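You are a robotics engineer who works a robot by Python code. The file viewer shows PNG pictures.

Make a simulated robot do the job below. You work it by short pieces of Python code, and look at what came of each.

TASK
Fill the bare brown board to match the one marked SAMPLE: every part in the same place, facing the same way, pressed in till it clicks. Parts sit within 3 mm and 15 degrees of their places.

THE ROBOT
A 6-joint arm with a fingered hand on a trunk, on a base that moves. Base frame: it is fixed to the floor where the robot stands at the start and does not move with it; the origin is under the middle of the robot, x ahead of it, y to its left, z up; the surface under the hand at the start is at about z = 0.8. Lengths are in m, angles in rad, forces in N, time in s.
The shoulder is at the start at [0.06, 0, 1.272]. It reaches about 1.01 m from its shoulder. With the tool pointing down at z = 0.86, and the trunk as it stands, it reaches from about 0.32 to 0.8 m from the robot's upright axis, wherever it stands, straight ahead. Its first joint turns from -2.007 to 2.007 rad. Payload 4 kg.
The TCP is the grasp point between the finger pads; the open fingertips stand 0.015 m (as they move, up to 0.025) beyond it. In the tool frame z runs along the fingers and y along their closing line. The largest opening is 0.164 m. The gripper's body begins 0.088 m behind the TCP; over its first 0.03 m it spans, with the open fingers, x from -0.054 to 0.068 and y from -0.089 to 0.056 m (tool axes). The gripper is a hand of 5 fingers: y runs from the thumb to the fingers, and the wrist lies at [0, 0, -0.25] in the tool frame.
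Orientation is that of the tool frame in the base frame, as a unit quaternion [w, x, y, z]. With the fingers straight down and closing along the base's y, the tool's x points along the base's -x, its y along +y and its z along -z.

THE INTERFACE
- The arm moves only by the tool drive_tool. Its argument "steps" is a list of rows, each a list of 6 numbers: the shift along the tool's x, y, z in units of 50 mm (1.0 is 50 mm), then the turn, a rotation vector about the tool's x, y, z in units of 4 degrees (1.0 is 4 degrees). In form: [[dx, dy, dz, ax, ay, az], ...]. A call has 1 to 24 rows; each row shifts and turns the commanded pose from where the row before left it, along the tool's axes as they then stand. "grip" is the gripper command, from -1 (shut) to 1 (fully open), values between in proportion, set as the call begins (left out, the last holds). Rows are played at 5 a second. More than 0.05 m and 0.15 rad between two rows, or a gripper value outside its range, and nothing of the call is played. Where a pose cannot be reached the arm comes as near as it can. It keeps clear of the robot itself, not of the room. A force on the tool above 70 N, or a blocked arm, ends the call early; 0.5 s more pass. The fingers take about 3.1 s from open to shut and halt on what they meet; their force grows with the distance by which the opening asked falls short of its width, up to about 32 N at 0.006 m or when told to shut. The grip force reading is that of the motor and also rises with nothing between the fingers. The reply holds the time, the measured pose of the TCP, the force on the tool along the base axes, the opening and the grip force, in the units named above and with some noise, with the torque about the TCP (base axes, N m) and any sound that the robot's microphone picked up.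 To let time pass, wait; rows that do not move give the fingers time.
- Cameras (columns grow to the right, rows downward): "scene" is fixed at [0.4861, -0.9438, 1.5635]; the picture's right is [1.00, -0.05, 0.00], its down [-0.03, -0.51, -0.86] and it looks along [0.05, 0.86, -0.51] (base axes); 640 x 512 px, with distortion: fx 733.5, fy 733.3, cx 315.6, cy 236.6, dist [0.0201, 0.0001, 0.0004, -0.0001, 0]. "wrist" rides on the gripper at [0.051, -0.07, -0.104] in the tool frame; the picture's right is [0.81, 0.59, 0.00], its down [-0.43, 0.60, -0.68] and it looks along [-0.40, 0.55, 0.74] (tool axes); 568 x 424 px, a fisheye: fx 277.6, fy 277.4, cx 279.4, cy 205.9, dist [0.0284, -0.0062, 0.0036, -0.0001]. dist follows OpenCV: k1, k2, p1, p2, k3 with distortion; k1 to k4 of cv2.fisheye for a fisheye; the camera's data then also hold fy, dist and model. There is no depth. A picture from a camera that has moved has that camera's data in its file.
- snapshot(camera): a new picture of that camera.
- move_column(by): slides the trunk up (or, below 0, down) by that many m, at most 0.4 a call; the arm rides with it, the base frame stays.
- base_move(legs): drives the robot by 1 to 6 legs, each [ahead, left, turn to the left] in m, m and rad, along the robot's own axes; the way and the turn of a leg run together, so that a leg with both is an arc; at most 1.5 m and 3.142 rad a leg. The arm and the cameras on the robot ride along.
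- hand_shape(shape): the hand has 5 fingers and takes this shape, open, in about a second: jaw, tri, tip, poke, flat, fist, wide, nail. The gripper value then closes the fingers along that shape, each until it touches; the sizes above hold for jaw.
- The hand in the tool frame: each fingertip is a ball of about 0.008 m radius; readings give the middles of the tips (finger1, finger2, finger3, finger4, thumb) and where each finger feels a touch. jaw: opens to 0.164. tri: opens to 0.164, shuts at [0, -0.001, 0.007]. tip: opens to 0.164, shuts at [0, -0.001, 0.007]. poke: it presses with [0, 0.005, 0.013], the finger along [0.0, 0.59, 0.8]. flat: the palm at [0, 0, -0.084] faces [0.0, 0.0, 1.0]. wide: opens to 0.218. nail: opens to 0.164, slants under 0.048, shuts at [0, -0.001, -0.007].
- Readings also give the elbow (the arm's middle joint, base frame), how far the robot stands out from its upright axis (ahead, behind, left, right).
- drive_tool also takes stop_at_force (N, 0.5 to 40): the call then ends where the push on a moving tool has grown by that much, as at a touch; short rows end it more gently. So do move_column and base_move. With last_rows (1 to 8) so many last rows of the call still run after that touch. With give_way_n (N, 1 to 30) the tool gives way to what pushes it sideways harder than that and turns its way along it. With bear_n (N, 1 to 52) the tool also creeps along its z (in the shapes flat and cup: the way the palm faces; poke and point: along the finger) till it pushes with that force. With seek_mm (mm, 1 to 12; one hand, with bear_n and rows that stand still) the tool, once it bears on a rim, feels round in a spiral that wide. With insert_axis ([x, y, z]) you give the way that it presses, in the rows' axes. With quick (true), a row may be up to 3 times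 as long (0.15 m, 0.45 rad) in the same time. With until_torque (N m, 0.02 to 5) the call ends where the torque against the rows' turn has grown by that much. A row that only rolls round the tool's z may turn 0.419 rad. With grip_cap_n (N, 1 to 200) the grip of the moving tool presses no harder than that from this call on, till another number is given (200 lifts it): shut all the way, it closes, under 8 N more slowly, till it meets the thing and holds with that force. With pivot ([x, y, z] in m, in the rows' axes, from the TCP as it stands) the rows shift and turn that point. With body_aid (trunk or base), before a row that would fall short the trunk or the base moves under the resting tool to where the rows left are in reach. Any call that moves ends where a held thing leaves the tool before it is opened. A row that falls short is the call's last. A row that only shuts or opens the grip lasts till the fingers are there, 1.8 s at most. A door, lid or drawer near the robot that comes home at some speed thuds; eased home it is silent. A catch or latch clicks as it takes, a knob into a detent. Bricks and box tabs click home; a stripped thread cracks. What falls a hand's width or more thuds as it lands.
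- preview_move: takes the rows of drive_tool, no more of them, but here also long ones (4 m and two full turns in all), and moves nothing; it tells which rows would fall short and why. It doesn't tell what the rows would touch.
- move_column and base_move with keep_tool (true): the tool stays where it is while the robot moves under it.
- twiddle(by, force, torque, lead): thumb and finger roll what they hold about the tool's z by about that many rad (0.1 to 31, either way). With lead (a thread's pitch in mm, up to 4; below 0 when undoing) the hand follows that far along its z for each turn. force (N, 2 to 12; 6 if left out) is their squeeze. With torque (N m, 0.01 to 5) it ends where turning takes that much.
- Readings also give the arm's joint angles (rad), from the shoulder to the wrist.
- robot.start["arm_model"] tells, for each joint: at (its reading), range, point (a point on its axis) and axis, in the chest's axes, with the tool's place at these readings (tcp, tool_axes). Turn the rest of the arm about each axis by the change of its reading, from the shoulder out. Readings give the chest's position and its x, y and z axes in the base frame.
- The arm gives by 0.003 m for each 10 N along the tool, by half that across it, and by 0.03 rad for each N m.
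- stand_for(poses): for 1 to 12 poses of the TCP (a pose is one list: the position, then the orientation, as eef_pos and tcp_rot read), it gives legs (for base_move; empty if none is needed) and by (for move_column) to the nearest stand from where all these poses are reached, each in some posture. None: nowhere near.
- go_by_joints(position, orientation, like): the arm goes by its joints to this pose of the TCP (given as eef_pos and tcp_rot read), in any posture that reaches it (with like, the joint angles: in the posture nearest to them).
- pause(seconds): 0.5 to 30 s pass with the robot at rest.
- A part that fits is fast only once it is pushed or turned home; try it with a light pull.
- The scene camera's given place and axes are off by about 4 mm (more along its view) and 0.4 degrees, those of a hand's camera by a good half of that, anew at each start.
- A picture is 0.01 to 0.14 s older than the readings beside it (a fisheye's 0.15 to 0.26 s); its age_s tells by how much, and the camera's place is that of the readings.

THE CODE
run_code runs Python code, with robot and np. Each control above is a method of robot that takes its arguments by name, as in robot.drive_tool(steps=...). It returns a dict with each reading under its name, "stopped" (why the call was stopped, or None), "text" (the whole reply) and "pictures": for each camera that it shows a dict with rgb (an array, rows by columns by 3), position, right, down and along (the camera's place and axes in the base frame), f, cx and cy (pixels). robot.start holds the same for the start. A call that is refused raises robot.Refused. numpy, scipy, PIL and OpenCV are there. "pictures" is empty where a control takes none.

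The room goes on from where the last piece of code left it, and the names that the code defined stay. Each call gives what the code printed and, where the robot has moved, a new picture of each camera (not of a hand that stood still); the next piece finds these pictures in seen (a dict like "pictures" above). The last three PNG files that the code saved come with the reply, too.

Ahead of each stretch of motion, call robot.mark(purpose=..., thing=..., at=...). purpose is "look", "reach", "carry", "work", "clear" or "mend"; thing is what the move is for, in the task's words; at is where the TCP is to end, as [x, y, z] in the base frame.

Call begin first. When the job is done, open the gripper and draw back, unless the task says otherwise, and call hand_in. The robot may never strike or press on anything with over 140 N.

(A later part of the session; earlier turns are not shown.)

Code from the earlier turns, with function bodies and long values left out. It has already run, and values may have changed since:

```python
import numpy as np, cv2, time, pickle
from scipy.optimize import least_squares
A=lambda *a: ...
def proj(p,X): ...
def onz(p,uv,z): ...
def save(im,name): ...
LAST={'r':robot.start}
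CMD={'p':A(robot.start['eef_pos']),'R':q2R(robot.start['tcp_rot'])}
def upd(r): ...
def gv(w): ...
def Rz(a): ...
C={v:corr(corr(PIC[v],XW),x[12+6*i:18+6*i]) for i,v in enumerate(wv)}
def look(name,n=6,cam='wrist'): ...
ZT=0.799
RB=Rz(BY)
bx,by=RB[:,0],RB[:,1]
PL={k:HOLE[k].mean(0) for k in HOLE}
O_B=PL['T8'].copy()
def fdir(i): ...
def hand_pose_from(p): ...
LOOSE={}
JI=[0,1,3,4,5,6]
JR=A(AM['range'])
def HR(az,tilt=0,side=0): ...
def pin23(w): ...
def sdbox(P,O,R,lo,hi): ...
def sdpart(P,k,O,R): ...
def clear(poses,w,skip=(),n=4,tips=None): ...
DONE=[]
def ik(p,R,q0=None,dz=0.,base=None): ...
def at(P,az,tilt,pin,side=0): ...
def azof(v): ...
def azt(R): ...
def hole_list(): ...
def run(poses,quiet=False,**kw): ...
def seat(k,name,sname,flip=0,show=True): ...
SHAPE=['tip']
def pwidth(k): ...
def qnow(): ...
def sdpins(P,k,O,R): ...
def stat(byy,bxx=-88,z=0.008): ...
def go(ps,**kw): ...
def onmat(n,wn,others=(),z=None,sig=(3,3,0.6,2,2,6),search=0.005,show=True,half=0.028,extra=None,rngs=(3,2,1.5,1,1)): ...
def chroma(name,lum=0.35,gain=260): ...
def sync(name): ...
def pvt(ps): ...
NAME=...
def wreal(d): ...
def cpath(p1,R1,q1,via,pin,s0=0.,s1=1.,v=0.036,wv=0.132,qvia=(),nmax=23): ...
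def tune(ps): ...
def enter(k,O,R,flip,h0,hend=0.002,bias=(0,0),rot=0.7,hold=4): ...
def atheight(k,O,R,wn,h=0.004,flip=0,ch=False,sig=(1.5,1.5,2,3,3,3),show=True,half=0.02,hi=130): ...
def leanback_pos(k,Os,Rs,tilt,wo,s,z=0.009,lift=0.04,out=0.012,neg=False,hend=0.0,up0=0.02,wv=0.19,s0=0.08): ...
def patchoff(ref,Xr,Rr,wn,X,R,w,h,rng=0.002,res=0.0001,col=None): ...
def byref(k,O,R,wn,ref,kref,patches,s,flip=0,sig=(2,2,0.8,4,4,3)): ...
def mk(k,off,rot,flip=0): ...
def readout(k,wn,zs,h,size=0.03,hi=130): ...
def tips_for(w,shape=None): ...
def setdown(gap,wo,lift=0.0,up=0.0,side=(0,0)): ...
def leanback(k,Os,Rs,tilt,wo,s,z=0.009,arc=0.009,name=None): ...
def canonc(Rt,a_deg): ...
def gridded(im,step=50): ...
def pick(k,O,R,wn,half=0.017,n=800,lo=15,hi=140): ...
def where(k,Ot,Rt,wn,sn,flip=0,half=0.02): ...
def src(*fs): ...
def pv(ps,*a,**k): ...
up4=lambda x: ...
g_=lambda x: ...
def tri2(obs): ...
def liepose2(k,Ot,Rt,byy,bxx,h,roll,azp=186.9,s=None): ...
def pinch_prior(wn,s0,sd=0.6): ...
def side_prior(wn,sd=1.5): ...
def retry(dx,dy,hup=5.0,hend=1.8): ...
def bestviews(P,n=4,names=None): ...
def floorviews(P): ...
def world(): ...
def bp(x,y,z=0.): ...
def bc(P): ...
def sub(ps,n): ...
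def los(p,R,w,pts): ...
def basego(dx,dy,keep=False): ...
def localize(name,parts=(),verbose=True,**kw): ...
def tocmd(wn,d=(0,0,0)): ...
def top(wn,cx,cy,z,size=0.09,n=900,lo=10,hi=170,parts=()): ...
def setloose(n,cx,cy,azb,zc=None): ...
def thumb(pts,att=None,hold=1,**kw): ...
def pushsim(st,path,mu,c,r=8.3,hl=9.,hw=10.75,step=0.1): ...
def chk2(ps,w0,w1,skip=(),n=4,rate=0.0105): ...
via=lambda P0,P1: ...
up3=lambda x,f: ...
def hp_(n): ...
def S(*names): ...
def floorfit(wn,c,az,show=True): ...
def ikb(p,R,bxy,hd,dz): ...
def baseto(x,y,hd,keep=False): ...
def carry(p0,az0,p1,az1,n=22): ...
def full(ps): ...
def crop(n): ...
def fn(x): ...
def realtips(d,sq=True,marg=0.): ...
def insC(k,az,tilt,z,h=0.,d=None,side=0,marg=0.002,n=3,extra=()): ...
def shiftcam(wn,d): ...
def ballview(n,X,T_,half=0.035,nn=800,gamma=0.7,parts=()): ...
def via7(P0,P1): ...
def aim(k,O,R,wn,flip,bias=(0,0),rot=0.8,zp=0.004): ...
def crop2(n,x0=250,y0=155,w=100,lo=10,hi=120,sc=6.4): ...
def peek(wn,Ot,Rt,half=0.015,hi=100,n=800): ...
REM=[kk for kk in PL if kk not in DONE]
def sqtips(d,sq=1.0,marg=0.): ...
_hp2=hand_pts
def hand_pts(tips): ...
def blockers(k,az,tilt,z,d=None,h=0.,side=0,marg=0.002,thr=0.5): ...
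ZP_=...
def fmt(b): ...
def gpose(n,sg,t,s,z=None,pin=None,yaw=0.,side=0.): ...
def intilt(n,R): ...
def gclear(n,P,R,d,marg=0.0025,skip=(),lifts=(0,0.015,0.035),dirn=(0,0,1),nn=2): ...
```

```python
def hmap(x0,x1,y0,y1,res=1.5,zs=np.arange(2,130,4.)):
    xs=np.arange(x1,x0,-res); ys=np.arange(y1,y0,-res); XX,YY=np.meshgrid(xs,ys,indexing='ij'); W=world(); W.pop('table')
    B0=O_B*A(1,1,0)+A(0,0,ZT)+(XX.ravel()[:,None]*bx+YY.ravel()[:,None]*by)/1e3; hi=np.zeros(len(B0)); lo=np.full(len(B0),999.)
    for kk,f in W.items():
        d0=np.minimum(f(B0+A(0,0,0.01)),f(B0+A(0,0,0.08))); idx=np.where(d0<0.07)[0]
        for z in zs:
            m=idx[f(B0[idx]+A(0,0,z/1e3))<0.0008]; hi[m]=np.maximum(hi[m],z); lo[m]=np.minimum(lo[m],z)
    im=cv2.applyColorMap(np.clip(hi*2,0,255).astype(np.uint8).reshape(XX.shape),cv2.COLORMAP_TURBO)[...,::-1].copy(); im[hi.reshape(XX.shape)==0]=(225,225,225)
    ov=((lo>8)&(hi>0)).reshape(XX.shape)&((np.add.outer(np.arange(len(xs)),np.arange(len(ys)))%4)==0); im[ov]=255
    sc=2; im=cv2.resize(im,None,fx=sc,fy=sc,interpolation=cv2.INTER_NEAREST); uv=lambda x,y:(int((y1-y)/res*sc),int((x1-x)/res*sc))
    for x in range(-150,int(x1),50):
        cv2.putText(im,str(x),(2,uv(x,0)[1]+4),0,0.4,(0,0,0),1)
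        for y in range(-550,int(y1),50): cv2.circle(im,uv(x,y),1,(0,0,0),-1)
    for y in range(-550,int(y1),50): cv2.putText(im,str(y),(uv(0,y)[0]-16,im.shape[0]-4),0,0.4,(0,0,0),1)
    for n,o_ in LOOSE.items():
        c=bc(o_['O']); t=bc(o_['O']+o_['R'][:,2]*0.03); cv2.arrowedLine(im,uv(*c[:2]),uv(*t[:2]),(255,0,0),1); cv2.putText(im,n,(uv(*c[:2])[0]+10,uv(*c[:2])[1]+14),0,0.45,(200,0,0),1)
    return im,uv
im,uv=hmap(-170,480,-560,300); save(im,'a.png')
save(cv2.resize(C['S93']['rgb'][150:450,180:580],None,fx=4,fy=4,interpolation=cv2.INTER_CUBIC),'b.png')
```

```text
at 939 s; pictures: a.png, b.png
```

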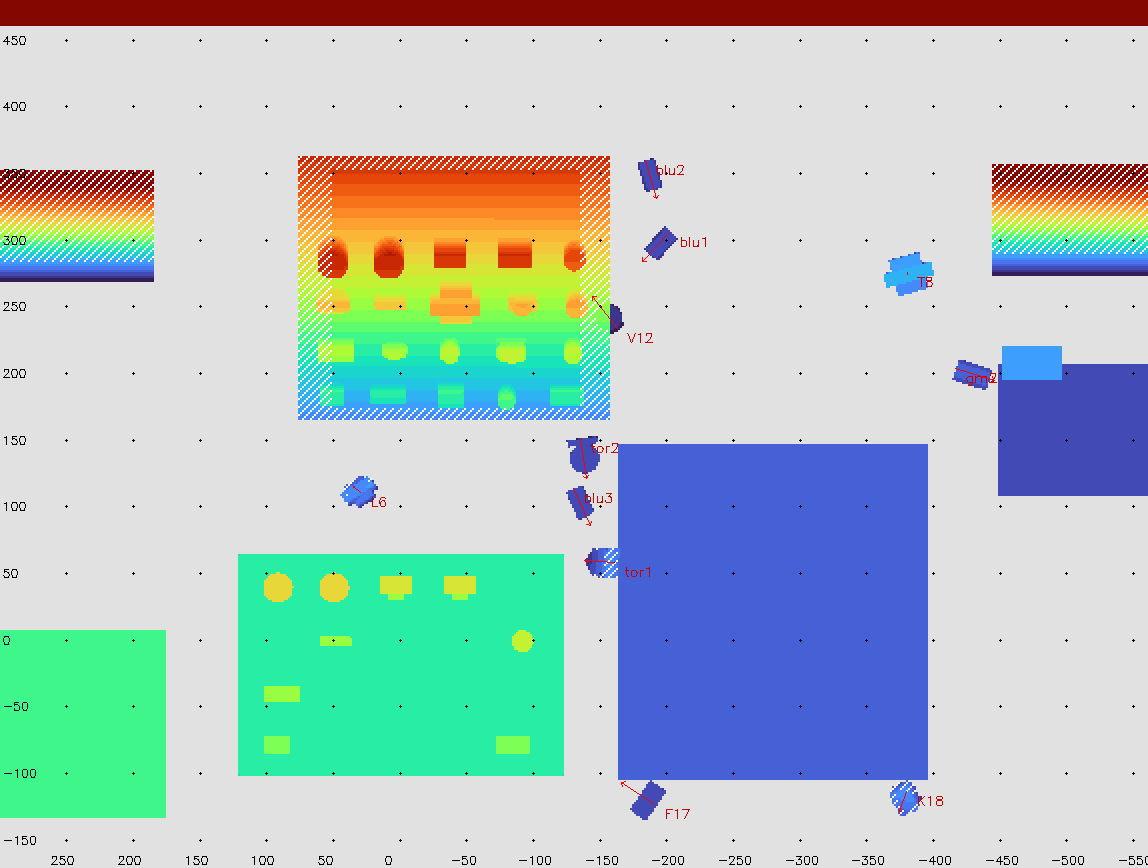

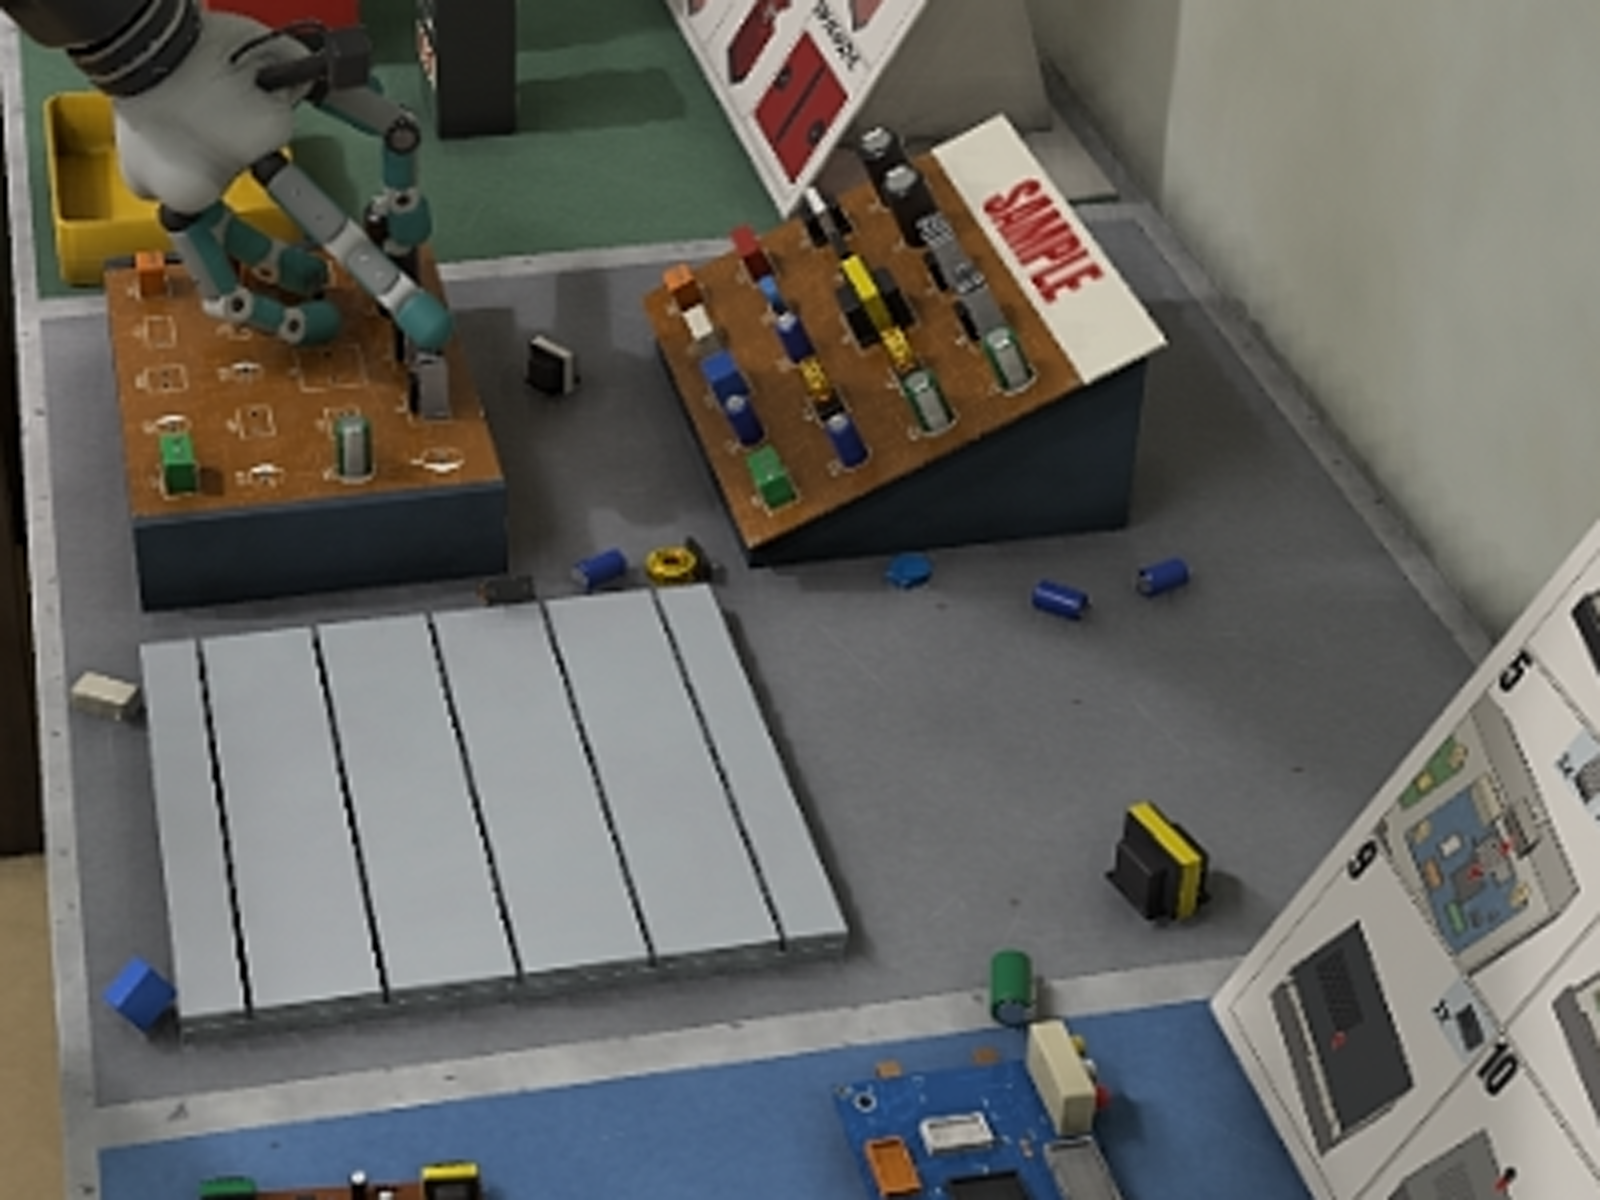

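```python
def gtips(d,sq=0.,marg=0.,shape='tip'):
    T=sqtips(d,sq,marg)
    if shape=='jaw':
        rho=-T[4,1]; T[0]=fdir(0)*rho+A(0,0,T[4,2]); T[3]=fdir(3)*rho+A(0,0,T[4,2])
    return T
def near(P,rad=0.26,skip=()):
    return {kk:f for kk,f in world().items() if kk not in skip and f(A(P)[None])[0]<rad}
def gclear2(Wn,P,R,d,shape,marg=0.0025,lifts=(0,0.015,0.035),dirn=(0,0,1),own=None):
    T=gtips(d,0,marg,shape); Pp,r_,nm=hand_pts(T); p=P-R@T[[1,2]].mean(0); X0=p+Pp@R.T
    T2=gtips(d,0.8,0,shape); P2,r2,_=hand_pts(T2); X2=P-R@T2[[1,2]].mean(0)+P2@R.T
    X=np.concatenate([X0+A(dirn)*h for h in lifts]+[X2]); rr=np.r_[np.tile(r_,len(lifts)),r2]; best=(1,'','')
    for kk,f in Wn.items():
        e=f(X)-rr; i=e.argmin()
        if e[i]<best[0]: best=(e[i],kk,nm[i%len(nm)])
    i=[j for j in range(len(nm)) if nm[j][:2] not in('f2','f3')]
    lo=min((X0[i,2]-r_[i]).min(),(X2[i,2]-r2[i]).min())-ZT
    if lo<best[0]: best=(lo,'mat','idle')
    if own is not None:
        e=min((sdpins(X0[i],*own)-r_[i]).min(),(sdpins(X2[i],*own)-r2[i]).min())
        if e<best[0]: best=(e,'own','idle')
    return round(best[0]*1e3,1),best[1],best[2]
def gsearch(n,s,tilts=(5,15,25,35,45),yaws=(-15,0,15),sides=(0,),z=0.009,skip=(),shapes=('tip','jaw'),top=3,d=None):
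    o=LOOSE[n]; kk=o['k']; Wn=near(o['O'],0.3,(n,'table')+tuple(skip)); d=d or pwidth(kk); out={}
    for sh in shapes:
      for sg in (1,-1):
        res_=[]
        for t in tilts:
          for yw in yaws:
            for sd in sides:
                P,R=gpose(n,sg,t,s,z=z,yaw=yw,side=sd)
                if sd: P=P+A(0,0,max(0,ZT+z+(d/2+0.007)*abs(np.sin(np.radians(sd)))-P[2]))
                res_.append(gclear2(Wn,P,R,d/np.cos(np.radians(yw)),sh,own=(kk,o['O'],o['R']))+(t,yw,sd))
        az_=azt(gpose(n,sg,0,s)[1])[0]; opt='A' if np.cos(np.radians(az_-azof(o['R'][:,2])))>0 else 'B'
        res_.sort(key=lambda x:-x[0]); out[sh,sg]=res_
        print(n,sh,opt,'sg',sg,'az %.0f'%(az_-6.9),' | '.join('%.0f %s %s t%d y%d s%d'%x for x in res_[:top]))
    return out
_=gsearch('L6',0.0173,tilts=(-5,5,10,15,20,25,30,35),yaws=(0,),z=None or 0.009,top=5)
for n,s in (('grn2',0.014),('blu1',0.011),('blu2',0.011),('blu3',0.011),('tor2',0.0142),('tor1',0.0142),('F17',0.008)):
    _=gsearch(n,s,yaws=(-15,0,15) if n[0] in 'gb' else (-30,-15,0,15,30) if n[0]=='t' else (0,))
```

```text
L6 tip A sg 1 az 33 -16 bC1 f1.1 t20 y0 s0 | -18 bC1 f1.1 t25 y0 s0 | -20 bC1 f1.1 t35 y0 s0 | -20 board f1.0 t15 y0 s0 | -20 bC1 f1.1 t30 y0 s0
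L6 tip B sg -1 az -147 -6 sC13 f1.0 t15 y0 s0 | -7 sample f1.0 t10 y0 s0 | -9 board f3.1 t20 y0 s0 | -12 stand f1.0 t5 y0 s0 | -13 board f3.1 t25 y0 s0
L6 jaw A sg 1 az 33 -7 board f1.0 t35 y0 s0 | -9 board f1.0 t30 y0 s0 | -11 board f1.0 t25 y0 s0 | -12 board f1.0 t20 y0 s0 | -14 board f1.0 t15 y0 s0
L6 jaw B sg -1 az -147 -2 board f3.1 t10 y0 s0 | -5 sample th.0 t5 y0 s0 | -6 board f3.1 t15 y0 s0 | -9 board f3.1 t20 y0 s0 | -10 sample th.0 t-5 y0 s0
grn2 tip B sg 1 az 72 4 pcb f3.0 t25 y-15 s0 | 3 pcb th.0 t35 y-15 s0 | 0 pcb th.n t15 y-15 s0
grn2 tip A sg -1 az -108 -6 pcb f2.1 t5 y15 s0 | -9 pcb f2.1 t5 y0 s0 | -10 pcb f2.1 t15 y15 s0
grn2 jaw B sg 1 az 72 -2 pcb f4.0 t45 y15 s0 | -5 pcb f4.0 t45 y0 s0 | -6 pcb th.0 t35 y15 s0
grn2 jaw A sg -1 az -108 -6 pcb f2.1 t5 y15 s0 | -9 pcb f2.1 t5 y0 s0 | -10 pcb f2.1 t15 y15 s0
blu1 tip B sg 1 az -43 -6 sample f1.1 t45 y-15 s0 | -11 sample f1.2 t25 y-15 s0 | -11 sample f1.1 t35 y-15 s0
blu1 tip A sg -1 az 137 -11 sample f3.2 t5 y0 s0 | -12 sample f3.2 t15 y0 s0 | -13 stand f4.1 t25 y15 s0
blu1 jaw B sg 1 az -43 1 sample f1.1 t45 y-15 s0 | -8 sample f1.2 t35 y-15 s0 | -11 sample f1.2 t25 y0 s0
blu1 jaw A sg -1 az 137 -11 sample f3.2 t5 y0 s0 | -12 sample f3.2 t15 y0 s0 | -12 sample f4.2 t25 y15 s0
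blu2 tip B sg 1 az 17 -20 stand f1.0 t5 y15 s0 | -21 stand f1.0 t25 y15 s0 | -22 stand f1.0 t15 y15 s0
blu2 tip A sg -1 az -163 -11 sample f3.2 t5 y-15 s0 | -13 sample f4.2 t15 y-15 s0 | -15 wall body.2 t5 y0 s0
blu2 jaw B sg 1 az 17 -10 sample f2.2 t5 y15 s0 | -13 sample f1.2 t5 y0 s0 | -13 stand f1.2 t5 y-15 s0
blu2 jaw A sg -1 az -163 -10 sample f4.2 t45 y15 s0 | -11 sample f3.2 t25 y-15 s0 | -11 sample f3.2 t5 y-15 s0
blu3 tip B sg 1 az 24 -7 board f1.0 t45 y-15 s0 | -11 sample f3.2 t45 y15 s0 | -13 board f1.0 t35 y-15 s0
blu3 tip A sg -1 az -156 -4 board f3.1 t15 y15 s0 | -6 board f3.1 t5 y15 s0 | -6 plate f2.1 t25 y15 s0
blu3 jaw B sg 1 az 24 -1 plate f4.0 t25 y-15 s0 | -2 sample f3.2 t35 y-15 s0 | -5 sample f3.2 t35 y0 s0
blu3 jaw A sg -1 az -156 -4 board f3.1 t15 y15 s0 | -6 plate f2.1 t25 y15 s0 | -7 tor2 th.0 t5 y-15 s0
tor2 tip B sg 1 az 8 -5 blu3 th.0 t5 y-15 s0 | -6 sample f3.1 t25 y0 s0 | -6 sJ20 f2.1 t15 y-15 s0
tor2 tip A sg -1 az -172 -6 tor1 f2.2 t45 y-30 s0 | -6 plate f2.0 t25 y30 s0 | -7 sample f4.0 t35 y-30 s0
tor2 jaw B sg 1 az 8 -4 plate f4.0 t15 y0 s0 | -6 sample f3.1 t15 y15 s0 | -6 sample f3.1 t25 y0 s0
tor2 jaw A sg -1 az -172 -7 sJ20 f4.0 t45 y-30 s0 | -7 plate f2.1 t35 y-15 s0 | -8 plate f2.1 t35 y30 s0
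tor1 tip B sg 1 az -95 -9 plate f2.0 t35 y-15 s0 | -11 plate f3.0 t45 y30 s0 | -11 plate f2.1 t45 y-15 s0
tor1 tip A sg -1 az 85 -3 plate f2.0 t15 y30 s0 | -8 plate th.n t5 y15 s0 | -8 sample f4.0 t5 y30 s0
tor1 jaw B sg 1 az -95 -11 plate f3.0 t45 y30 s0 | -11 plate f2.1 t45 y15 s0 | -11 plate f2.1 t45 y0 s0
tor1 jaw A sg -1 az 85 -3 plate f4.0 t15 y30 s0 | -9 plate f4.0 t5 y30 s0 | -9 board f2.2 t25 y30 s0
F17 tip B sg 1 az -125 -10 plate f2.0 t35 y0 s0 | -10 plate f2.0 t45 y0 s0 | -10 plate f2.0 t25 y0 s0
F17 tip A sg -1 az 55 -10 plate f3.0 t5 y0 s0 | -11 plate f3.0 t15 y0 s0 | -12 plate f3.0 t25 y0 s0
F17 jaw B sg 1 az -125 -10 plate f2.0 t35 y0 s0 | -10 plate f2.0 t45 y0 s0 | -10 plate f2.0 t25 y0 s0
F17 jaw A sg -1 az 55 -10 plate f3.0 t5 y0 s0 | -11 plate f3.0 t15 y0 s0 | -12 plate f3.0 t25 y0 s0
at 939 s; pictures: none, as the robot has not moved
```

```python
from scipy.optimize import minimize
def fine(n,sh,az0,d,s0,srng,yrng,trng=(2,55),zr=(0.0086,0.0105),skip=(),srange=4,marg=0.002,quiet=False,tries=3):
    o=LOOSE[n]; kk=o['k']; Wn=near(o['O'],0.3,(n,'table')+tuple(skip)); lo=A(-yrng,trng[0],-srange,s0-srng,zr[0]); hi=A(yrng,trng[1],srange,s0+srng,zr[1])
    def mk_(u):
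        x=lo+(hi-lo)*np.clip(u,0,1); P=o['O']+o['R'][:,2]*x[3]; P[2]=ZT+x[4]+(d/2+0.007)*abs(np.sin(np.radians(x[2]))); return x,P,HR(az0+x[0],x[1],x[2])
    def f(u):
        x,P,R=mk_(u); dd=d if kk[0]=='L' and kk!='L6' else (d+0.0136)/np.cos(np.radians(x[0]))-0.0136
        return gclear2(Wn,P,R,dd,sh,marg=marg,lifts=(0,0.012,0.03),own=(kk,o['O'],o['R']))
    cost=lambda u:-min(f(u)[0],6)+0.03*abs(mk_(u)[0][0])+0.05*abs(mk_(u)[0][2])
    rs_=np.random.RandomState(0); U=rs_.rand(70,5); cs=[cost(u) for u in U]; best=None
    for i in np.argsort(cs)[:tries-1]:
        so=minimize(cost,U[i],method='Nelder-Mead',options=dict(maxfev=90,initial_simplex=np.r_[[U[i]],U[i]+0.2*np.eye(5)*np.sign(0.5-U[i])]))
        if best is None or so.fun<best.fun: best=so
    x,P,R=mk_(best.x); c=f(best.x)
    if not quiet: print(n,sh,'az0 %.0f'%(az0-6.9),'->',c,'az %.0f yaw %.0f tilt %.0f side %.0f s %.1f z %.1f'%(az0+x[0]-6.9,x[0],x[1],x[2],x[3]*1e3,(P[2]-ZT)*1e3))
    return c,x,P,R
import time; t0=time.time()
for n in ('blu3',):
    a=azof(LOOSE[n]['R'][:,2])
    for sh in ('tip','jaw'):
        for da in (180,0): fine(n,sh,a+da,0.012,0.0115,0.003,25)
        for da in (90,-90): fine(n,sh,a+da,0.0253,0.0087,0.0001,12)
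for n in ('tor2',):
    a=azof(LOOSE[n]['R'][:,2])
    for sh in ('tip','jaw'):
        for da in (180,0): fine(n,sh,a+da,0.0207,0.0142,0.001,35,zr=(0.0086,0.0092),skip=['blu3'])
print(time.time()-t0)
```

```text
blu3 tip az0 24 -> (np.float64(-2.3), 'board', 'f1.0') az -1 yaw -25 tilt 24 side 4 s 8.5 z 11.4
blu3 tip az0 -156 -> (np.float64(-0.2), 'board', 'f3.1') az -138 yaw 18 tilt 8 side -4 s 8.5 z 11.4
blu3 tip az0 -66 -> (np.float64(-1.7), 'tor2', 'f2.0') az -58 yaw 8 tilt 20 side -0 s 8.8 z 10.6
blu3 tip az0 -246 -> (np.float64(-5.6), 'board', 'f2.1') az -258 yaw -12 tilt 7 side 2 s 8.7 z 10.8
blu3 jaw az0 24 -> (np.float64(3.1), 'tor2', 'f3.1') az 7 yaw -17 tilt 26 side -4 s 8.5 z 11.4
blu3 jaw az0 -156 -> (np.float64(0.5), 'board', 'f3.1') az -131 yaw 25 tilt 17 side 4 s 8.5 z 11.4
blu3 jaw az0 -66 -> (np.float64(-2.4), 'board', 'f4.0') az -54 yaw 12 tilt 30 side -4 s 8.8 z 11.9
blu3 jaw az0 -246 -> (np.float64(-4.4), 'plate', 'th.n') az -240 yaw 6 tilt 7 side 4 s 8.7 z 11.8
tor2 tip az0 8 -> (np.float64(-2.8), 'board', 'f1.0') az 6 yaw -2 tilt 20 side -4 s 14.5 z 10.1
tor2 tip az0 -172 -> (np.float64(-1.5), 'sample', 'f4.0') az -207 yaw -35 tilt 44 side -1 s 13.9 z 9.3
tor2 jaw az0 8 -> (np.float64(-2.1), 'plate', 'f3.0') az 11 yaw 3 tilt 16 side -4 s 14.4 z 10.4
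tor2 jaw az0 -172 -> (np.float64(-3.4), 'plate', 'f2.1') az -192 yaw -20 tilt 38 side 4 s 15.2 z 9.9
28.290196657180786
at 939 s; pictures: none, as the robot has not moved
```

```python
t0=time.time(); G={}
kw=dict(srange=0.01,zr=(0.0088,0.0093),tries=2)
for n,rng in (('blu3',28),('blu1',28),('blu2',28)):
    a=azof(LOOSE[n]['R'][:,2]); sk=['blu1'] if n=='blu2' else []
    for sh in ('tip','jaw'):
        G[n,sh,'B']=fine(n,sh,a+180,0.012,0.0115,0.003,rng,trng=(2,54),skip=sk,**kw)
        if n!='blu3':
            for da in (90,-90):
                if np.sin(np.radians(a+da))<0: G[n,sh,'L']=fine(n,sh,a+da,0.0253,0.0087,0.0001,14,trng=(2,54),skip=sk,**kw)
a=azof(LOOSE['grn2']['R'][:,2]); G['grn2']=fine('grn2','tip',a+180,0.0148,0.012,0.003,22,**kw)
print(time.time()-t0)
```

```text
blu3 tip az0 24 -> (np.float64(-2.7), 'board', 'f1.0') az -2 yaw -26 tilt 26 side 0 s 8.7 z 9.3
blu3 jaw az0 24 -> (np.float64(0.4), 'board', 'f1.1') az 12 yaw -12 tilt 29 side -0 s 11.5 z 9.3
blu1 tip az0 317 -> (np.float64(5.6), 'blu2', 'f2.1') az 293 yaw -25 tilt 54 side 0 s 8.7 z 9.0
blu1 tip az0 227 -> (np.float64(-3.4), 'sample', 'f4.0') az 238 yaw 10 tilt 54 side 0 s 8.7 z 9.2
blu1 jaw az0 317 -> (np.float64(5.2), 'blu2', 'f2.1') az 295 yaw -22 tilt 54 side 0 s 10.7 z 9.0
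blu1 jaw az0 227 -> (np.float64(-6.3), 'sample', 'f4.0') az 241 yaw 14 tilt 54 side -0 s 8.7 z 9.1
blu2 tip az0 17 -> (np.float64(-10.7), 'sample', 'f2.2') az 45 yaw 28 tilt 7 side -0 s 13.5 z 8.9
blu2 tip az0 -73 -> (np.float64(-8.4), 'sample', 'th.0') az -79 yaw -5 tilt 54 side -0 s 8.7 z 9.0
blu2 jaw az0 17 -> (np.float64(-10.5), 'sample', 'f1.2') az 29 yaw 12 tilt 7 side 0 s 13.2 z 9.3
blu2 jaw az0 -73 -> (np.float64(-8.4), 'sample', 'th.0') az -79 yaw -5 tilt 54 side -0 s 8.7 z 9.0
grn2 tip az0 72 -> (np.float64(6.0), 'pcb', 'th.0') az 53 yaw -19 tilt 23 side -0 s 10.1 z 9.3
12.671106815338135
at 939 s; pictures: none, as the robot has not moved
```

```python
b0=A(LAST['r']['robot x, y, heading'][:2]); h0=np.degrees(LAST['r']['robot x, y, heading'][2])
def withbase(bxy,hd,dz,fn):
    r0=LAST['r']; r=dict(r0); cp=A(r0['chest position']); b=A(r0['robot x, y, heading']); off=cp[:2]-b[:2]; Rh=Rz(hd-np.degrees(b[2]))
    r['chest position']=list(A(bxy[0],bxy[1],cp[2]+dz)+Rh@A(off[0],off[1],0)); r['chest axes']=(A(r0['chest axes'])@Rh.T).tolist(); r['robot x, y, heading']=[bxy[0],bxy[1],np.radians(hd)]
    LAST['r']=r
    try: return fn()
    finally: LAST['r']=r0
def iks(p,R,dz=0.,base=None,neg=False):
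    """joint solution on the positive or negative wrist branch"""
    b=A(base[:2]) if base is not None else A(0,0); r=LAST['r']; hd=r['robot x, y, heading'][2]; cp=A(r['chest position'])[:2]+b+0.06*A(np.cos(hd),np.sin(hd))
    W=p-R[:,2]*0.25; qa=-np.arctan2(W[1]-cp[1],W[0]-cp[0]); s=(-np.radians(azt(R)[0])-qa+np.pi)%(2*np.pi)-np.pi; q1=qa+hd
    for q4,q5 in ((0,0.7),(1.2,0.7),(-1.2,0.7),(0,-0.7),(2.4,0.7),(-2.4,0.7)):
        q,e,m=ik(p,R,A(q1,1,0,1.5,q4,q5,s-q4),dz,base)
        if e<1e-3 and q[3]>0:
            if (q[5]<0)!=neg: q[4]+=np.pi; q[5]*=-1; q[6]+=np.pi; q=ik(p,R,q,dz,base)[0]
            for j in (4,6): q[j]=(q[j]+np.pi)%(2*np.pi)-np.pi
            return q,np.minimum(q-JR[:,0],JR[:,1]-q)[JI].min()
    return None,-9
pin=pin23(0.035)
KEY={'blu3':at(G['blu3','jaw','B'][2],19,29,pin),'lie':at(stat(0,-90,0.009),6.9,29,pin),'back':at(stat(0,-90,0.009),6.9,-58,pin),'C13':at(PL['C13']+A(0,0,0.018),6.9,32,pin),'L9':at(PL['L9']+A(0,0,0.014),186.9,36,pin),
 'T8f':at(bp(275,-381,24),22,25,pin),'grn2':at(bp(200,-429,9),60,23,pin),'blu1':at(bp(298,-195,9),300,52,pin),'C5':at(PL['C5']+A(0,0,0.02),6.9,34,pin),'L6f':at(bp(112,31,20),220,10,pin)}
def keytab(bxy,hd,dz):
    def fn():
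        out=[]
        for nm_,(p,R) in KEY.items():
            a=iks(p,R,neg=False); b=iks(p,R,neg=True); out.append('%s %s'%(nm_,'--' if a[0] is None else '%.2f/%.2f'%(a[1],b[1])))
        return out
    print(bxy,hd,dz,' '.join(withbase(bxy,hd,dz,fn)))
for bxy,hd in (((0.085,-0.05),45),((0.085,-0.05),0),((0.12,0.0),0),((0.075,-0.09),45)):
    for dz in (0,-0.1): keytab(bxy,hd,dz)
```

```text
(0.085, -0.05) 45 0 blu3 0.39/-0.27 lie 0.57/0.05 back 0.27/0.27 C13 0.51/0.04 L9 0.16/-0.04 T8f -- grn2 0.53/0.20 blu1 -- C5 0.35/-0.11 L6f 0.00/-0.21
(0.085, -0.05) 45 -0.1 blu3 0.29/-0.27 lie 0.47/0.05 back 0.05/0.05 C13 0.37/0.01 L9 0.03/0.01 T8f -0.09/-0.10 grn2 0.46/0.17 blu1 -- C5 0.22/-0.12 L6f -0.02/-0.24
(0.085, -0.05) 0 0 blu3 0.40/-0.24 lie 0.61/0.10 back 0.17/0.35 C13 0.50/0.09 L9 0.21/-0.07 T8f 0.02/-0.12 grn2 0.57/0.20 blu1 -- C5 0.36/-0.06 L6f -0.13/-0.28
(0.085, -0.05) 0 -0.1 blu3 0.30/-0.24 lie 0.51/0.10 back 0.04/0.14 C13 0.37/0.06 L9 0.08/0.08 T8f -0.01/-0.12 grn2 0.49/0.17 blu1 -0.21/-0.21 C5 0.23/-0.08 L6f -0.14/-0.28
(0.12, 0.0) 0 0 blu3 0.52/-0.28 lie 0.43/0.00 back 0.20/0.20 C13 0.59/0.05 L9 0.06/0.06 T8f 0.18/-0.08 grn2 0.66/0.27 blu1 -0.16/-0.16 C5 0.47/-0.09 L6f -0.06/-0.23
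(0.12, 0.0) 0 -0.1 blu3 0.40/-0.28 lie 0.32/0.12 back 0.03/0.04 C13 0.46/0.06 L9 -0.09/-0.09 T8f 0.12/-0.08 grn2 0.57/0.22 blu1 -0.12/-0.12 C5 0.32/-0.10 L6f -0.09/-0.26
(0.075, -0.09) 45 0 blu3 0.33/-0.25 lie 0.62/0.11 back 0.16/0.33 C13 0.45/0.06 L9 0.26/-0.12 T8f -- grn2 0.50/0.17 blu1 -- C5 0.30/-0.08 L6f -0.09/-0.26
(0.075, -0.09) 45 -0.1 blu3 0.24/-0.25 lie 0.48/0.07 back 0.03/0.14 C13 0.32/0.03 L9 0.13/0.13 T8f -0.15/-0.15 grn2 0.42/0.14 blu1 -- C5 0.18/-0.09 L6f -0.10/-0.26
at 939 s; pictures: none, as the robot has not moved
```

```python
KEY['tor2']=at(bp(139,-137,9),12,18,pin)
def minmarg(bxy,hd,dz,names):
    def fn(): return [max(iks(*KEY[n_],neg=False)[1],iks(*KEY[n_],neg=True)[1]) for n_ in names]
    return withbase(bxy,hd,dz,fn)
names=['blu3','lie','back','C13','L9','tor2']
for bxy in ((0.065,-0.20),(0.065,-0.15),(0.07,-0.11)):
    for dz in (0,0.06): print(bxy,dz,np.round(minmarg(bxy,45,dz,names),2))
for bxy in ((0.065,-0.15),): keytab(bxy,45,0)
```

```text
(0.065, -0.2) 0 [0.16 0.47 0.4  0.3  0.52 0.4 ]
(0.065, -0.2) 0.06 [0.16 0.52 0.4  0.33 0.62 0.42]
(0.065, -0.15) 0 [0.23 0.53 0.37 0.36 0.4  0.46]
(0.065, -0.15) 0.06 [0.25 0.59 0.36 0.41 0.5  0.49]
(0.07, -0.11) 0 [0.29 0.59 0.34 0.42 0.3  0.51]
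(0.07, -0.11) 0.06 [0.32 0.65 0.33 0.47 0.41 0.55]
(0.065, -0.15) 45 0 blu3 0.23/-0.21 lie 0.53/0.13 back -0.01/0.37 C13 0.36/0.08 L9 0.40/-0.00 T8f -- grn2 0.44/0.13 blu1 -- C5 0.22/-0.04 L6f -0.09/-0.27 tor2 0.46/-0.19
at 939 s; pictures: none, as the robot has not moved
```

```python
p0=CMD['p'].copy(); Rc=CMD['R']
ps=[(p0+A(0,0,h/1e3)-by*y/1e3+bx*x/1e3,Rc) for h,y,x in ((4,0,0),(14,0,0),(36,5,0),(62,20,5),(82,40,10),(90,50,12))]
print(clear(ps[1:],0.015,n=2),clear(ps[-1:],0.164,n=2,tips=tips_for(0.164,'jaw')),pvt(ps))
robot.mark(purpose='clear',thing=NAME['D7'],at=list(ps[-1][0]))
r=run(ps)
robot.mark(purpose='reach',thing=NAME['C13'],at=list(CMD['p']))
r=upd(robot.hand_shape(shape='jaw')); SHAPE[0]='jaw'
r=baseto(0.065,-0.135,44.8,keep=True); print(r['joint angles'],r['fingertips'])
look('W168',10); look('S94',8,'scene'); localize('W168',[]); hp,hR=hand_pose_from(C['W168']); print('hand-cmd',np.round((hp-CMD['p'])*1e3,1)); sync('W168')
x=seat('D7','W168','S94',180)
```

```text
[(9.4, 'bD7', 'f2.n', 0), (12.7, 'bC2', 'th.n', 0)] [(54.4, 'bC11', 'f3.0', 0), (58.6, 'bD7', 'f3.n', 0)] every row is in reach
t 940.6 p [0.4649 0.2608 0.9708] err [-3.7 -2.   1.5] rot [0.1 0.  0. ] F [0.2, -0.3, 0.0] w 0.0149 gf 0.0   
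None [0.0627, -0.1354, 0.787]
t 945.0 p [0.4659 0.2604 0.9706] err [-3.6 -1.7  1.2] rot [0. 0. 0.] F [-0.3, 0.8, -0.3] w 0.1633 gf 0.1   
[-0.22, 0.621, 0.0, 2.215, 1.307, -0.506, 2.644] [[0.0843, -0.0278, 0.0071], [0.053, 0.0735, 0.0068], [-0.053, 0.0729, 0.0078], [-0.0859, -0.0286, 0.0057], [0.0007, -0.0905, 0.0072]]
localize n 9 ['C13', 'C5', 'K18', 'L14', 'L9', 'T8'] shift mm [ 1.3   0.02 -0.79] rot mrad [ 3.6 -2.4 -1.9] px med 0.12 max 0.36 
hand-cmd [-1.4  0.5  0.5]
seat D7 gap 0.9 tilt -0.1 -0.8 off 0.1 -0.2 yaw -1.3 score 1.49
at 945 s; pictures: scene, wrist, a.png
```

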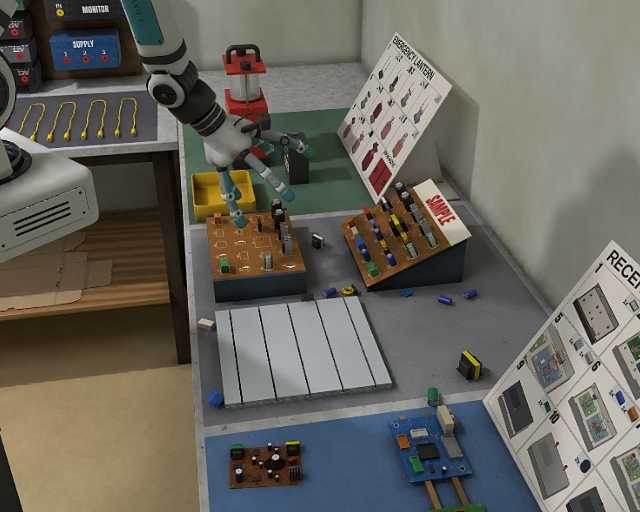

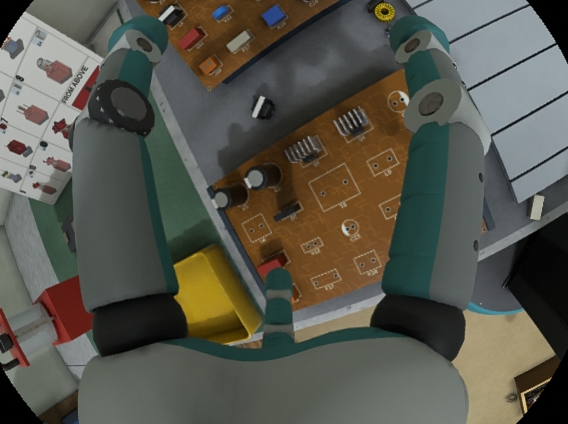

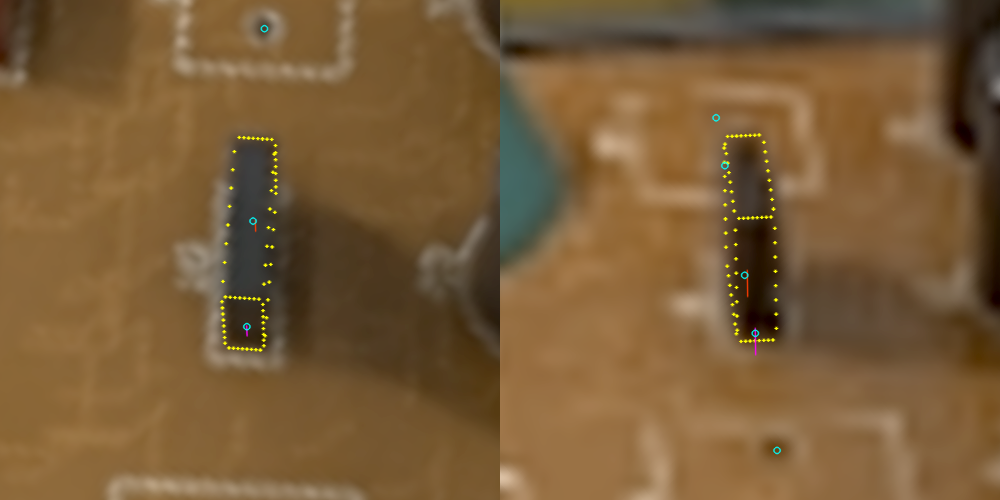

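```python
n='blu3'; k='C13'; o=LOOSE[n]; o['for']='C13'
wo=wreal(0.012+0.0065); print(wo); pin=pin23(wo)
azf,tf=12+6.9,29; Pf=o['O']+o['R'][:,2]*0.0115; Pf[2]=ZT+0.0093
p1,R1=at(Pf+A(0,0,0.028),azf,tf,pin); q1,m=iks(p1,R1); print(np.round(q1,2),m,np.round(qnow(),2))
P0=CMD['p']+CMD['R']@pin
def route(p1,R1,q1,viaP,pin,w0,w1,s0=0.,s1=0.9,wv=0.135,v=0.036,skip=(),qvia=()):
    ps=cpath(p1,R1,q1,viaP,pin,s0=s0,s1=s1,wv=wv,v=v,qvia=qvia)
    if qnow()[5]*q1[5]<0:
        ps=tune(ps)
        if ps is None: return None
    t=pvt(ps); c=chk2(ps,w0,w1,skip=skip,n=4); print(len(ps),'rows',t,c)
    return ps if t.startswith('every') else None
ps=route(p1,R1,q1,[(0.5,0.5*(P0+Pf)*A(1,1,0)+A(0,0,0.965)),(0.85,Pf+A(0,0,0.075))],pin,0.163,wo,s1=0.85)
```

```text
0.037929908132017694
[0.35 1.23 0.   1.24 0.06 1.18 0.07] 0.23771766381228443 [-0.22  0.63  0.    2.2   1.31 -0.5   2.63]
  crossing band -0.5 0.25 4
23 rows every row is in reach [(2.2, 'board', 'f1.0', 22), (18.4, 'plate', 'f3.0', 22), (18.6, 'blu3', 'f3.n', 22), (24.1, 'tor1', 'f4.0', 22)]
at 945 s; pictures: scene, wrist
```

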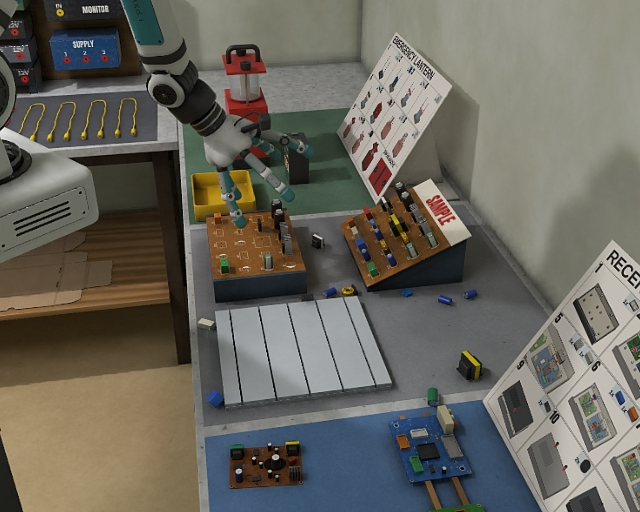

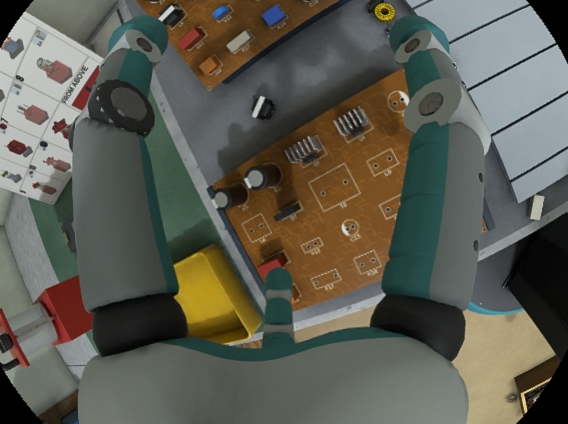

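```python
p1,R1=at(Pf+A(0,0,0.028)+bx*0.007,azf,tf,pin); q1,m=iks(p1,R1)
ps=route(p1,R1,q1,[(0.5,0.5*(P0+Pf)*A(1,1,0)+A(0,0,0.965)),(0.85,Pf+A(0,0,0.075)+bx*0.007)],pin,0.163,wo,s1=0.85)
if ps:
    robot.mark(purpose='reach',thing=NAME[k],at=list(p1))
    r=go(ps+[ps[-1]],grip=gv(wo)); print(np.round(A(r['fingertips'])*1e3,1).tolist())
    look('W169',12); look('S95',8,'scene')
    if not localize('W169',[]): tocmd('W169')
    hp,hR=hand_pose_from(C['W169']); print('hand-cmd',np.round((hp-CMD['p'])*1e3,1))
    save(top('W169',100,-140,8,size=0.13,n=1000),'b.png')
```

```text
crossing band -0.25 0.25 3
23 rows every row is in reach [(8.3, 'board', 'f1.0', 22), (17.9, 'blu3', 'f2.n', 22), (18.4, 'plate', 'f3.0', 22), (20.9, 'sC19', 'f2.2', 22)]
t 950.3 p [0.5621 0.1332 0.8532] err [-1.3 -2.8  0.2] rot [-0.1 -0.1  0.1] F [-0.7, -0.6, 0.4] w 0.0375 gf 0.0   
  q [0.351, 1.223, 0.0, 1.237, 0.054, 1.182, 0.07]
[[26.0, -9.3, 6.4], [16.0, 20.9, 5.9], [-16.1, 21.5, 7.0], [-25.4, -8.3, 7.0], [0.4, -27.5, 7.5]]
localize: too few
moved [ 0.4  0.9 -1.3] [0. 0. 0.]
hand-cmd [0. 0. 0.]
at 950 s; pictures: scene, wrist, b.png
```

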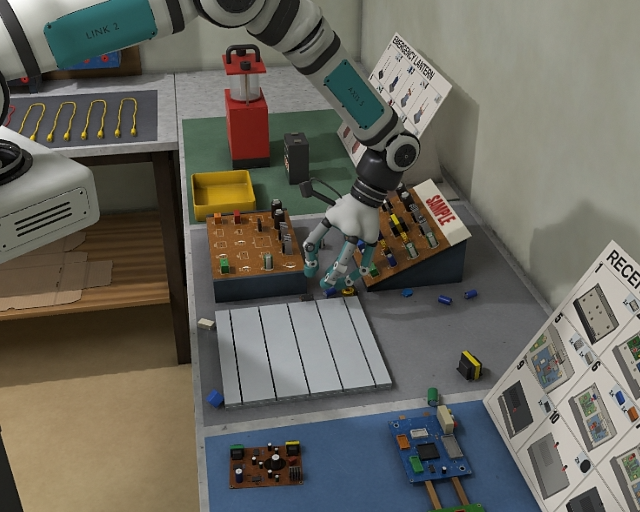

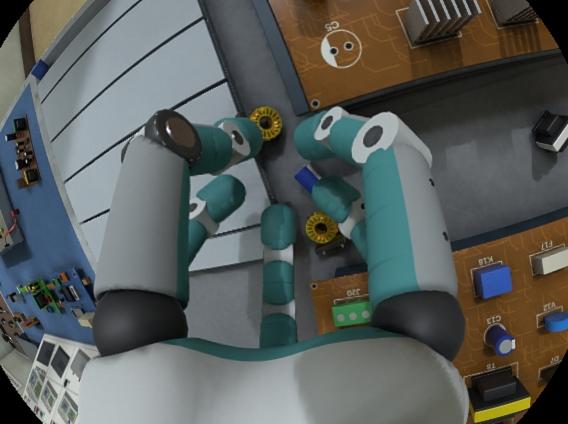

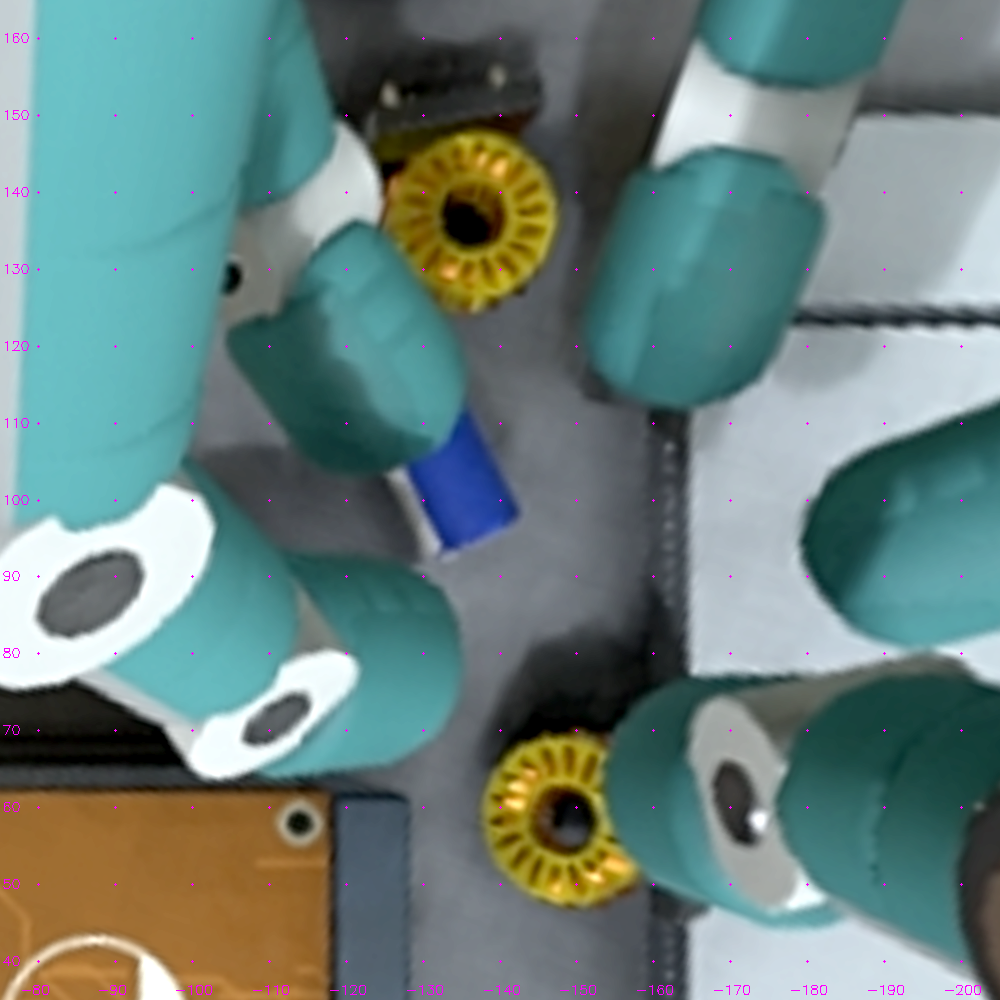

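```python
ok=localize('W169',[],minc=0.6)
if not ok: tocmd('W169')
im=cv2.resize(C['W169']['rgb'][0:280,220:460],None,fx=4,fy=4,interpolation=cv2.INTER_CUBIC); f_=lambda X_:tuple(int(round(v)) for v in (proj(C['W169'],X_[None])[0]-A(220,0)+0.5)*4-0.5)
for nm_,X_ in hole_list(): cv2.drawMarker(im,f_(X_),(0,255,255),cv2.MARKER_CROSS,9,1)
for nn in ('tor1','tor2'):
    o_=LOOSE[nn]; up=o_['R'][:,0]*np.sign(o_['R'][2,0]); cv2.drawMarker(im,f_(o_['O']+o_['R'][:,2]*0.0142+up*0.0039),(255,0,255),cv2.MARKER_CROSS,9,1)
save(im,'b.png')
old=dict(o); ims=onmat(n,chroma('W169'),sig=(3,3,0.3,1,1,4),search=0.003); print(np.round(RB.T@(o['O']-old['O'])*1e3,1))
```

```text
localize: too few
moved [ 0.4  0.9 -1.3] [0. 0. 0.]
blu3 centre [0.5738 0.1407 0.8059] moved [ 1.8  0.1 -0. ] az -150.8 pitch 0.3 roll -0.1 score 0.68
[ 1.9 -0.4  0. ]
at 950 s; pictures: b.png, a.png
```

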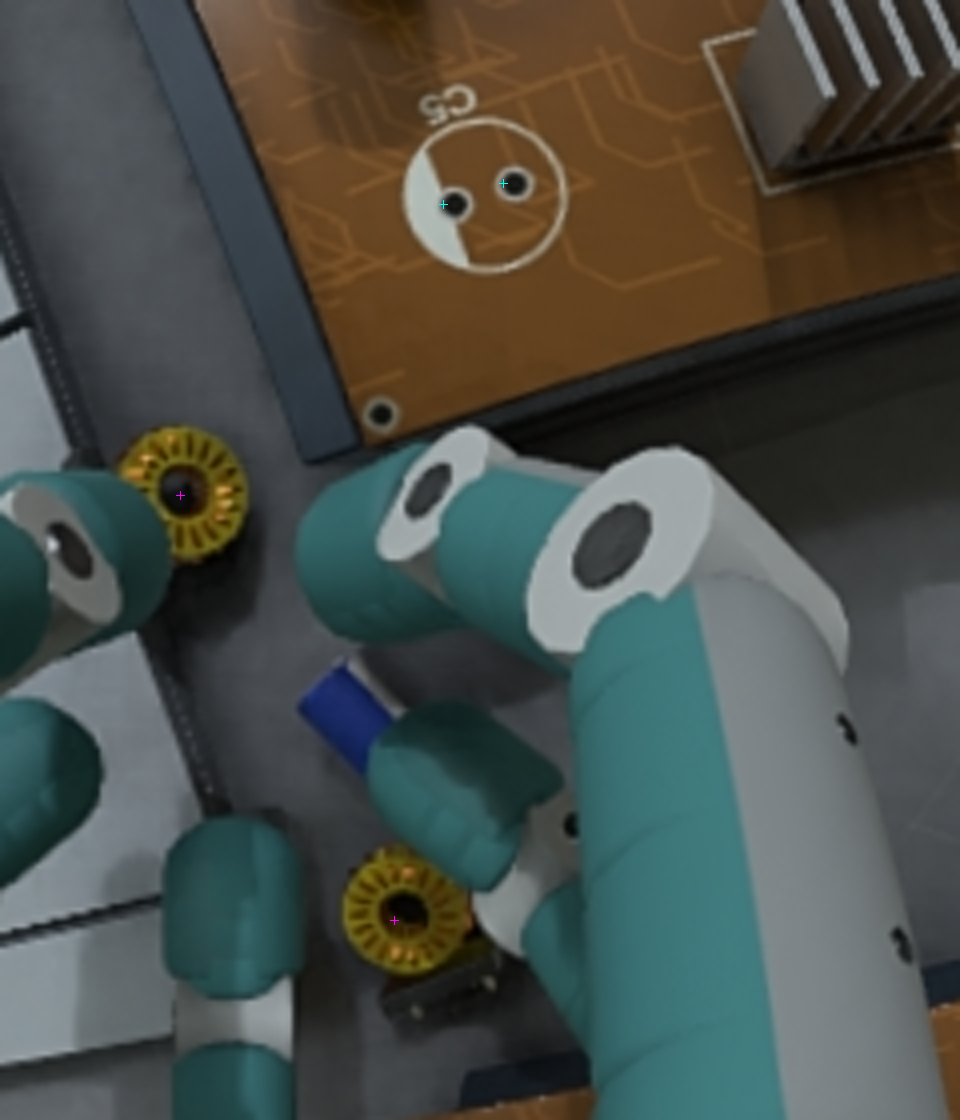

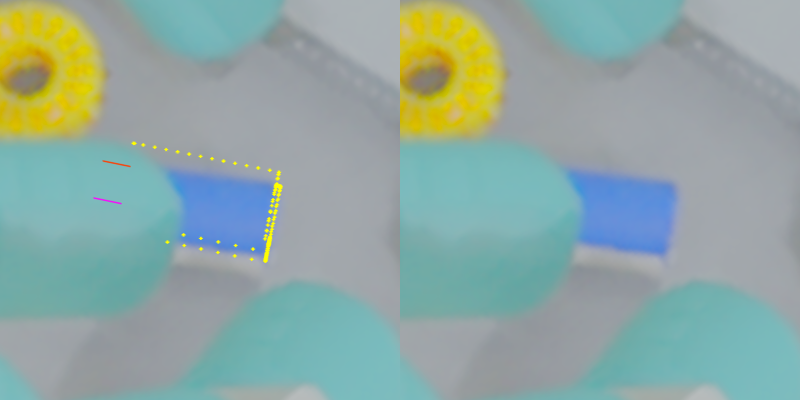

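```python
def ptloc(wn,pairs,zsd=0.7):
    """shift the camera so that known points fall on the given pixels"""
    c0=dict(C[wn]); X_=A([p for p,_ in pairs]); U=A([u for _,u in pairs])
    def f(x):
        c=dict(c0); c['position']=A(c0['position'])+x/1e3; return np.r_[(proj(c,X_)-U).ravel()/0.4,x[:2]/3,x[2]/zsd]
    so=least_squares(f,np.zeros(3)); shiftcam(wn,so.x/1e3); print('camera shift',np.round(so.x,2),'res',np.round(so.fun[:-3]*0.4,2))
g_=lambda u,v:(A(u,v)+0.5)/4-0.5+A(220,0)
hc5=[X_ for nm_,X_ in hole_list() if nm_=='C5']; hc5.sort(key=lambda X_:X_[1])
o2=LOOSE['tor2']; up=o2['R'][:,0]*np.sign(o2['R'][2,0])
ptloc('W169',[(hc5[0],g_(454,204)),(hc5[1],g_(513,183.5))],zsd=1.5)
print('tor2 top centre by picture',np.round(bc(onz(C['W169'],g_(406,910),ZT+0.0085)),1),'model',np.round(bc(o2['O']+o2['R'][:,2]*0.0142+up*0.0039),1))
o.update(old); chroma('W169')
# silhouette points of the cap, read from the top view
ims=onmat(n,'W169',sig=(1.5,1.5,0.3,1,1,3),search=0,rngs=(1.5,1,1)); print(np.round(RB.T@(o['O']-old['O'])*1e3,1))
```

```text
camera shift [-0.32 -1.21  0.14] res [-0.08  0.    0.06 -0.  ]
tor2 top centre by picture [ 135.6 -136.9    8.5] model [ 136.7 -137.8   10.1]
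blu3 centre [0.5722 0.1412 0.8059] moved [ 0.1  0.5 -0. ] az -151.5 pitch 0.4 roll -0.0 score 0.61
[ 0.4  0.1 -0. ]
at 950 s; pictures: a.png
```

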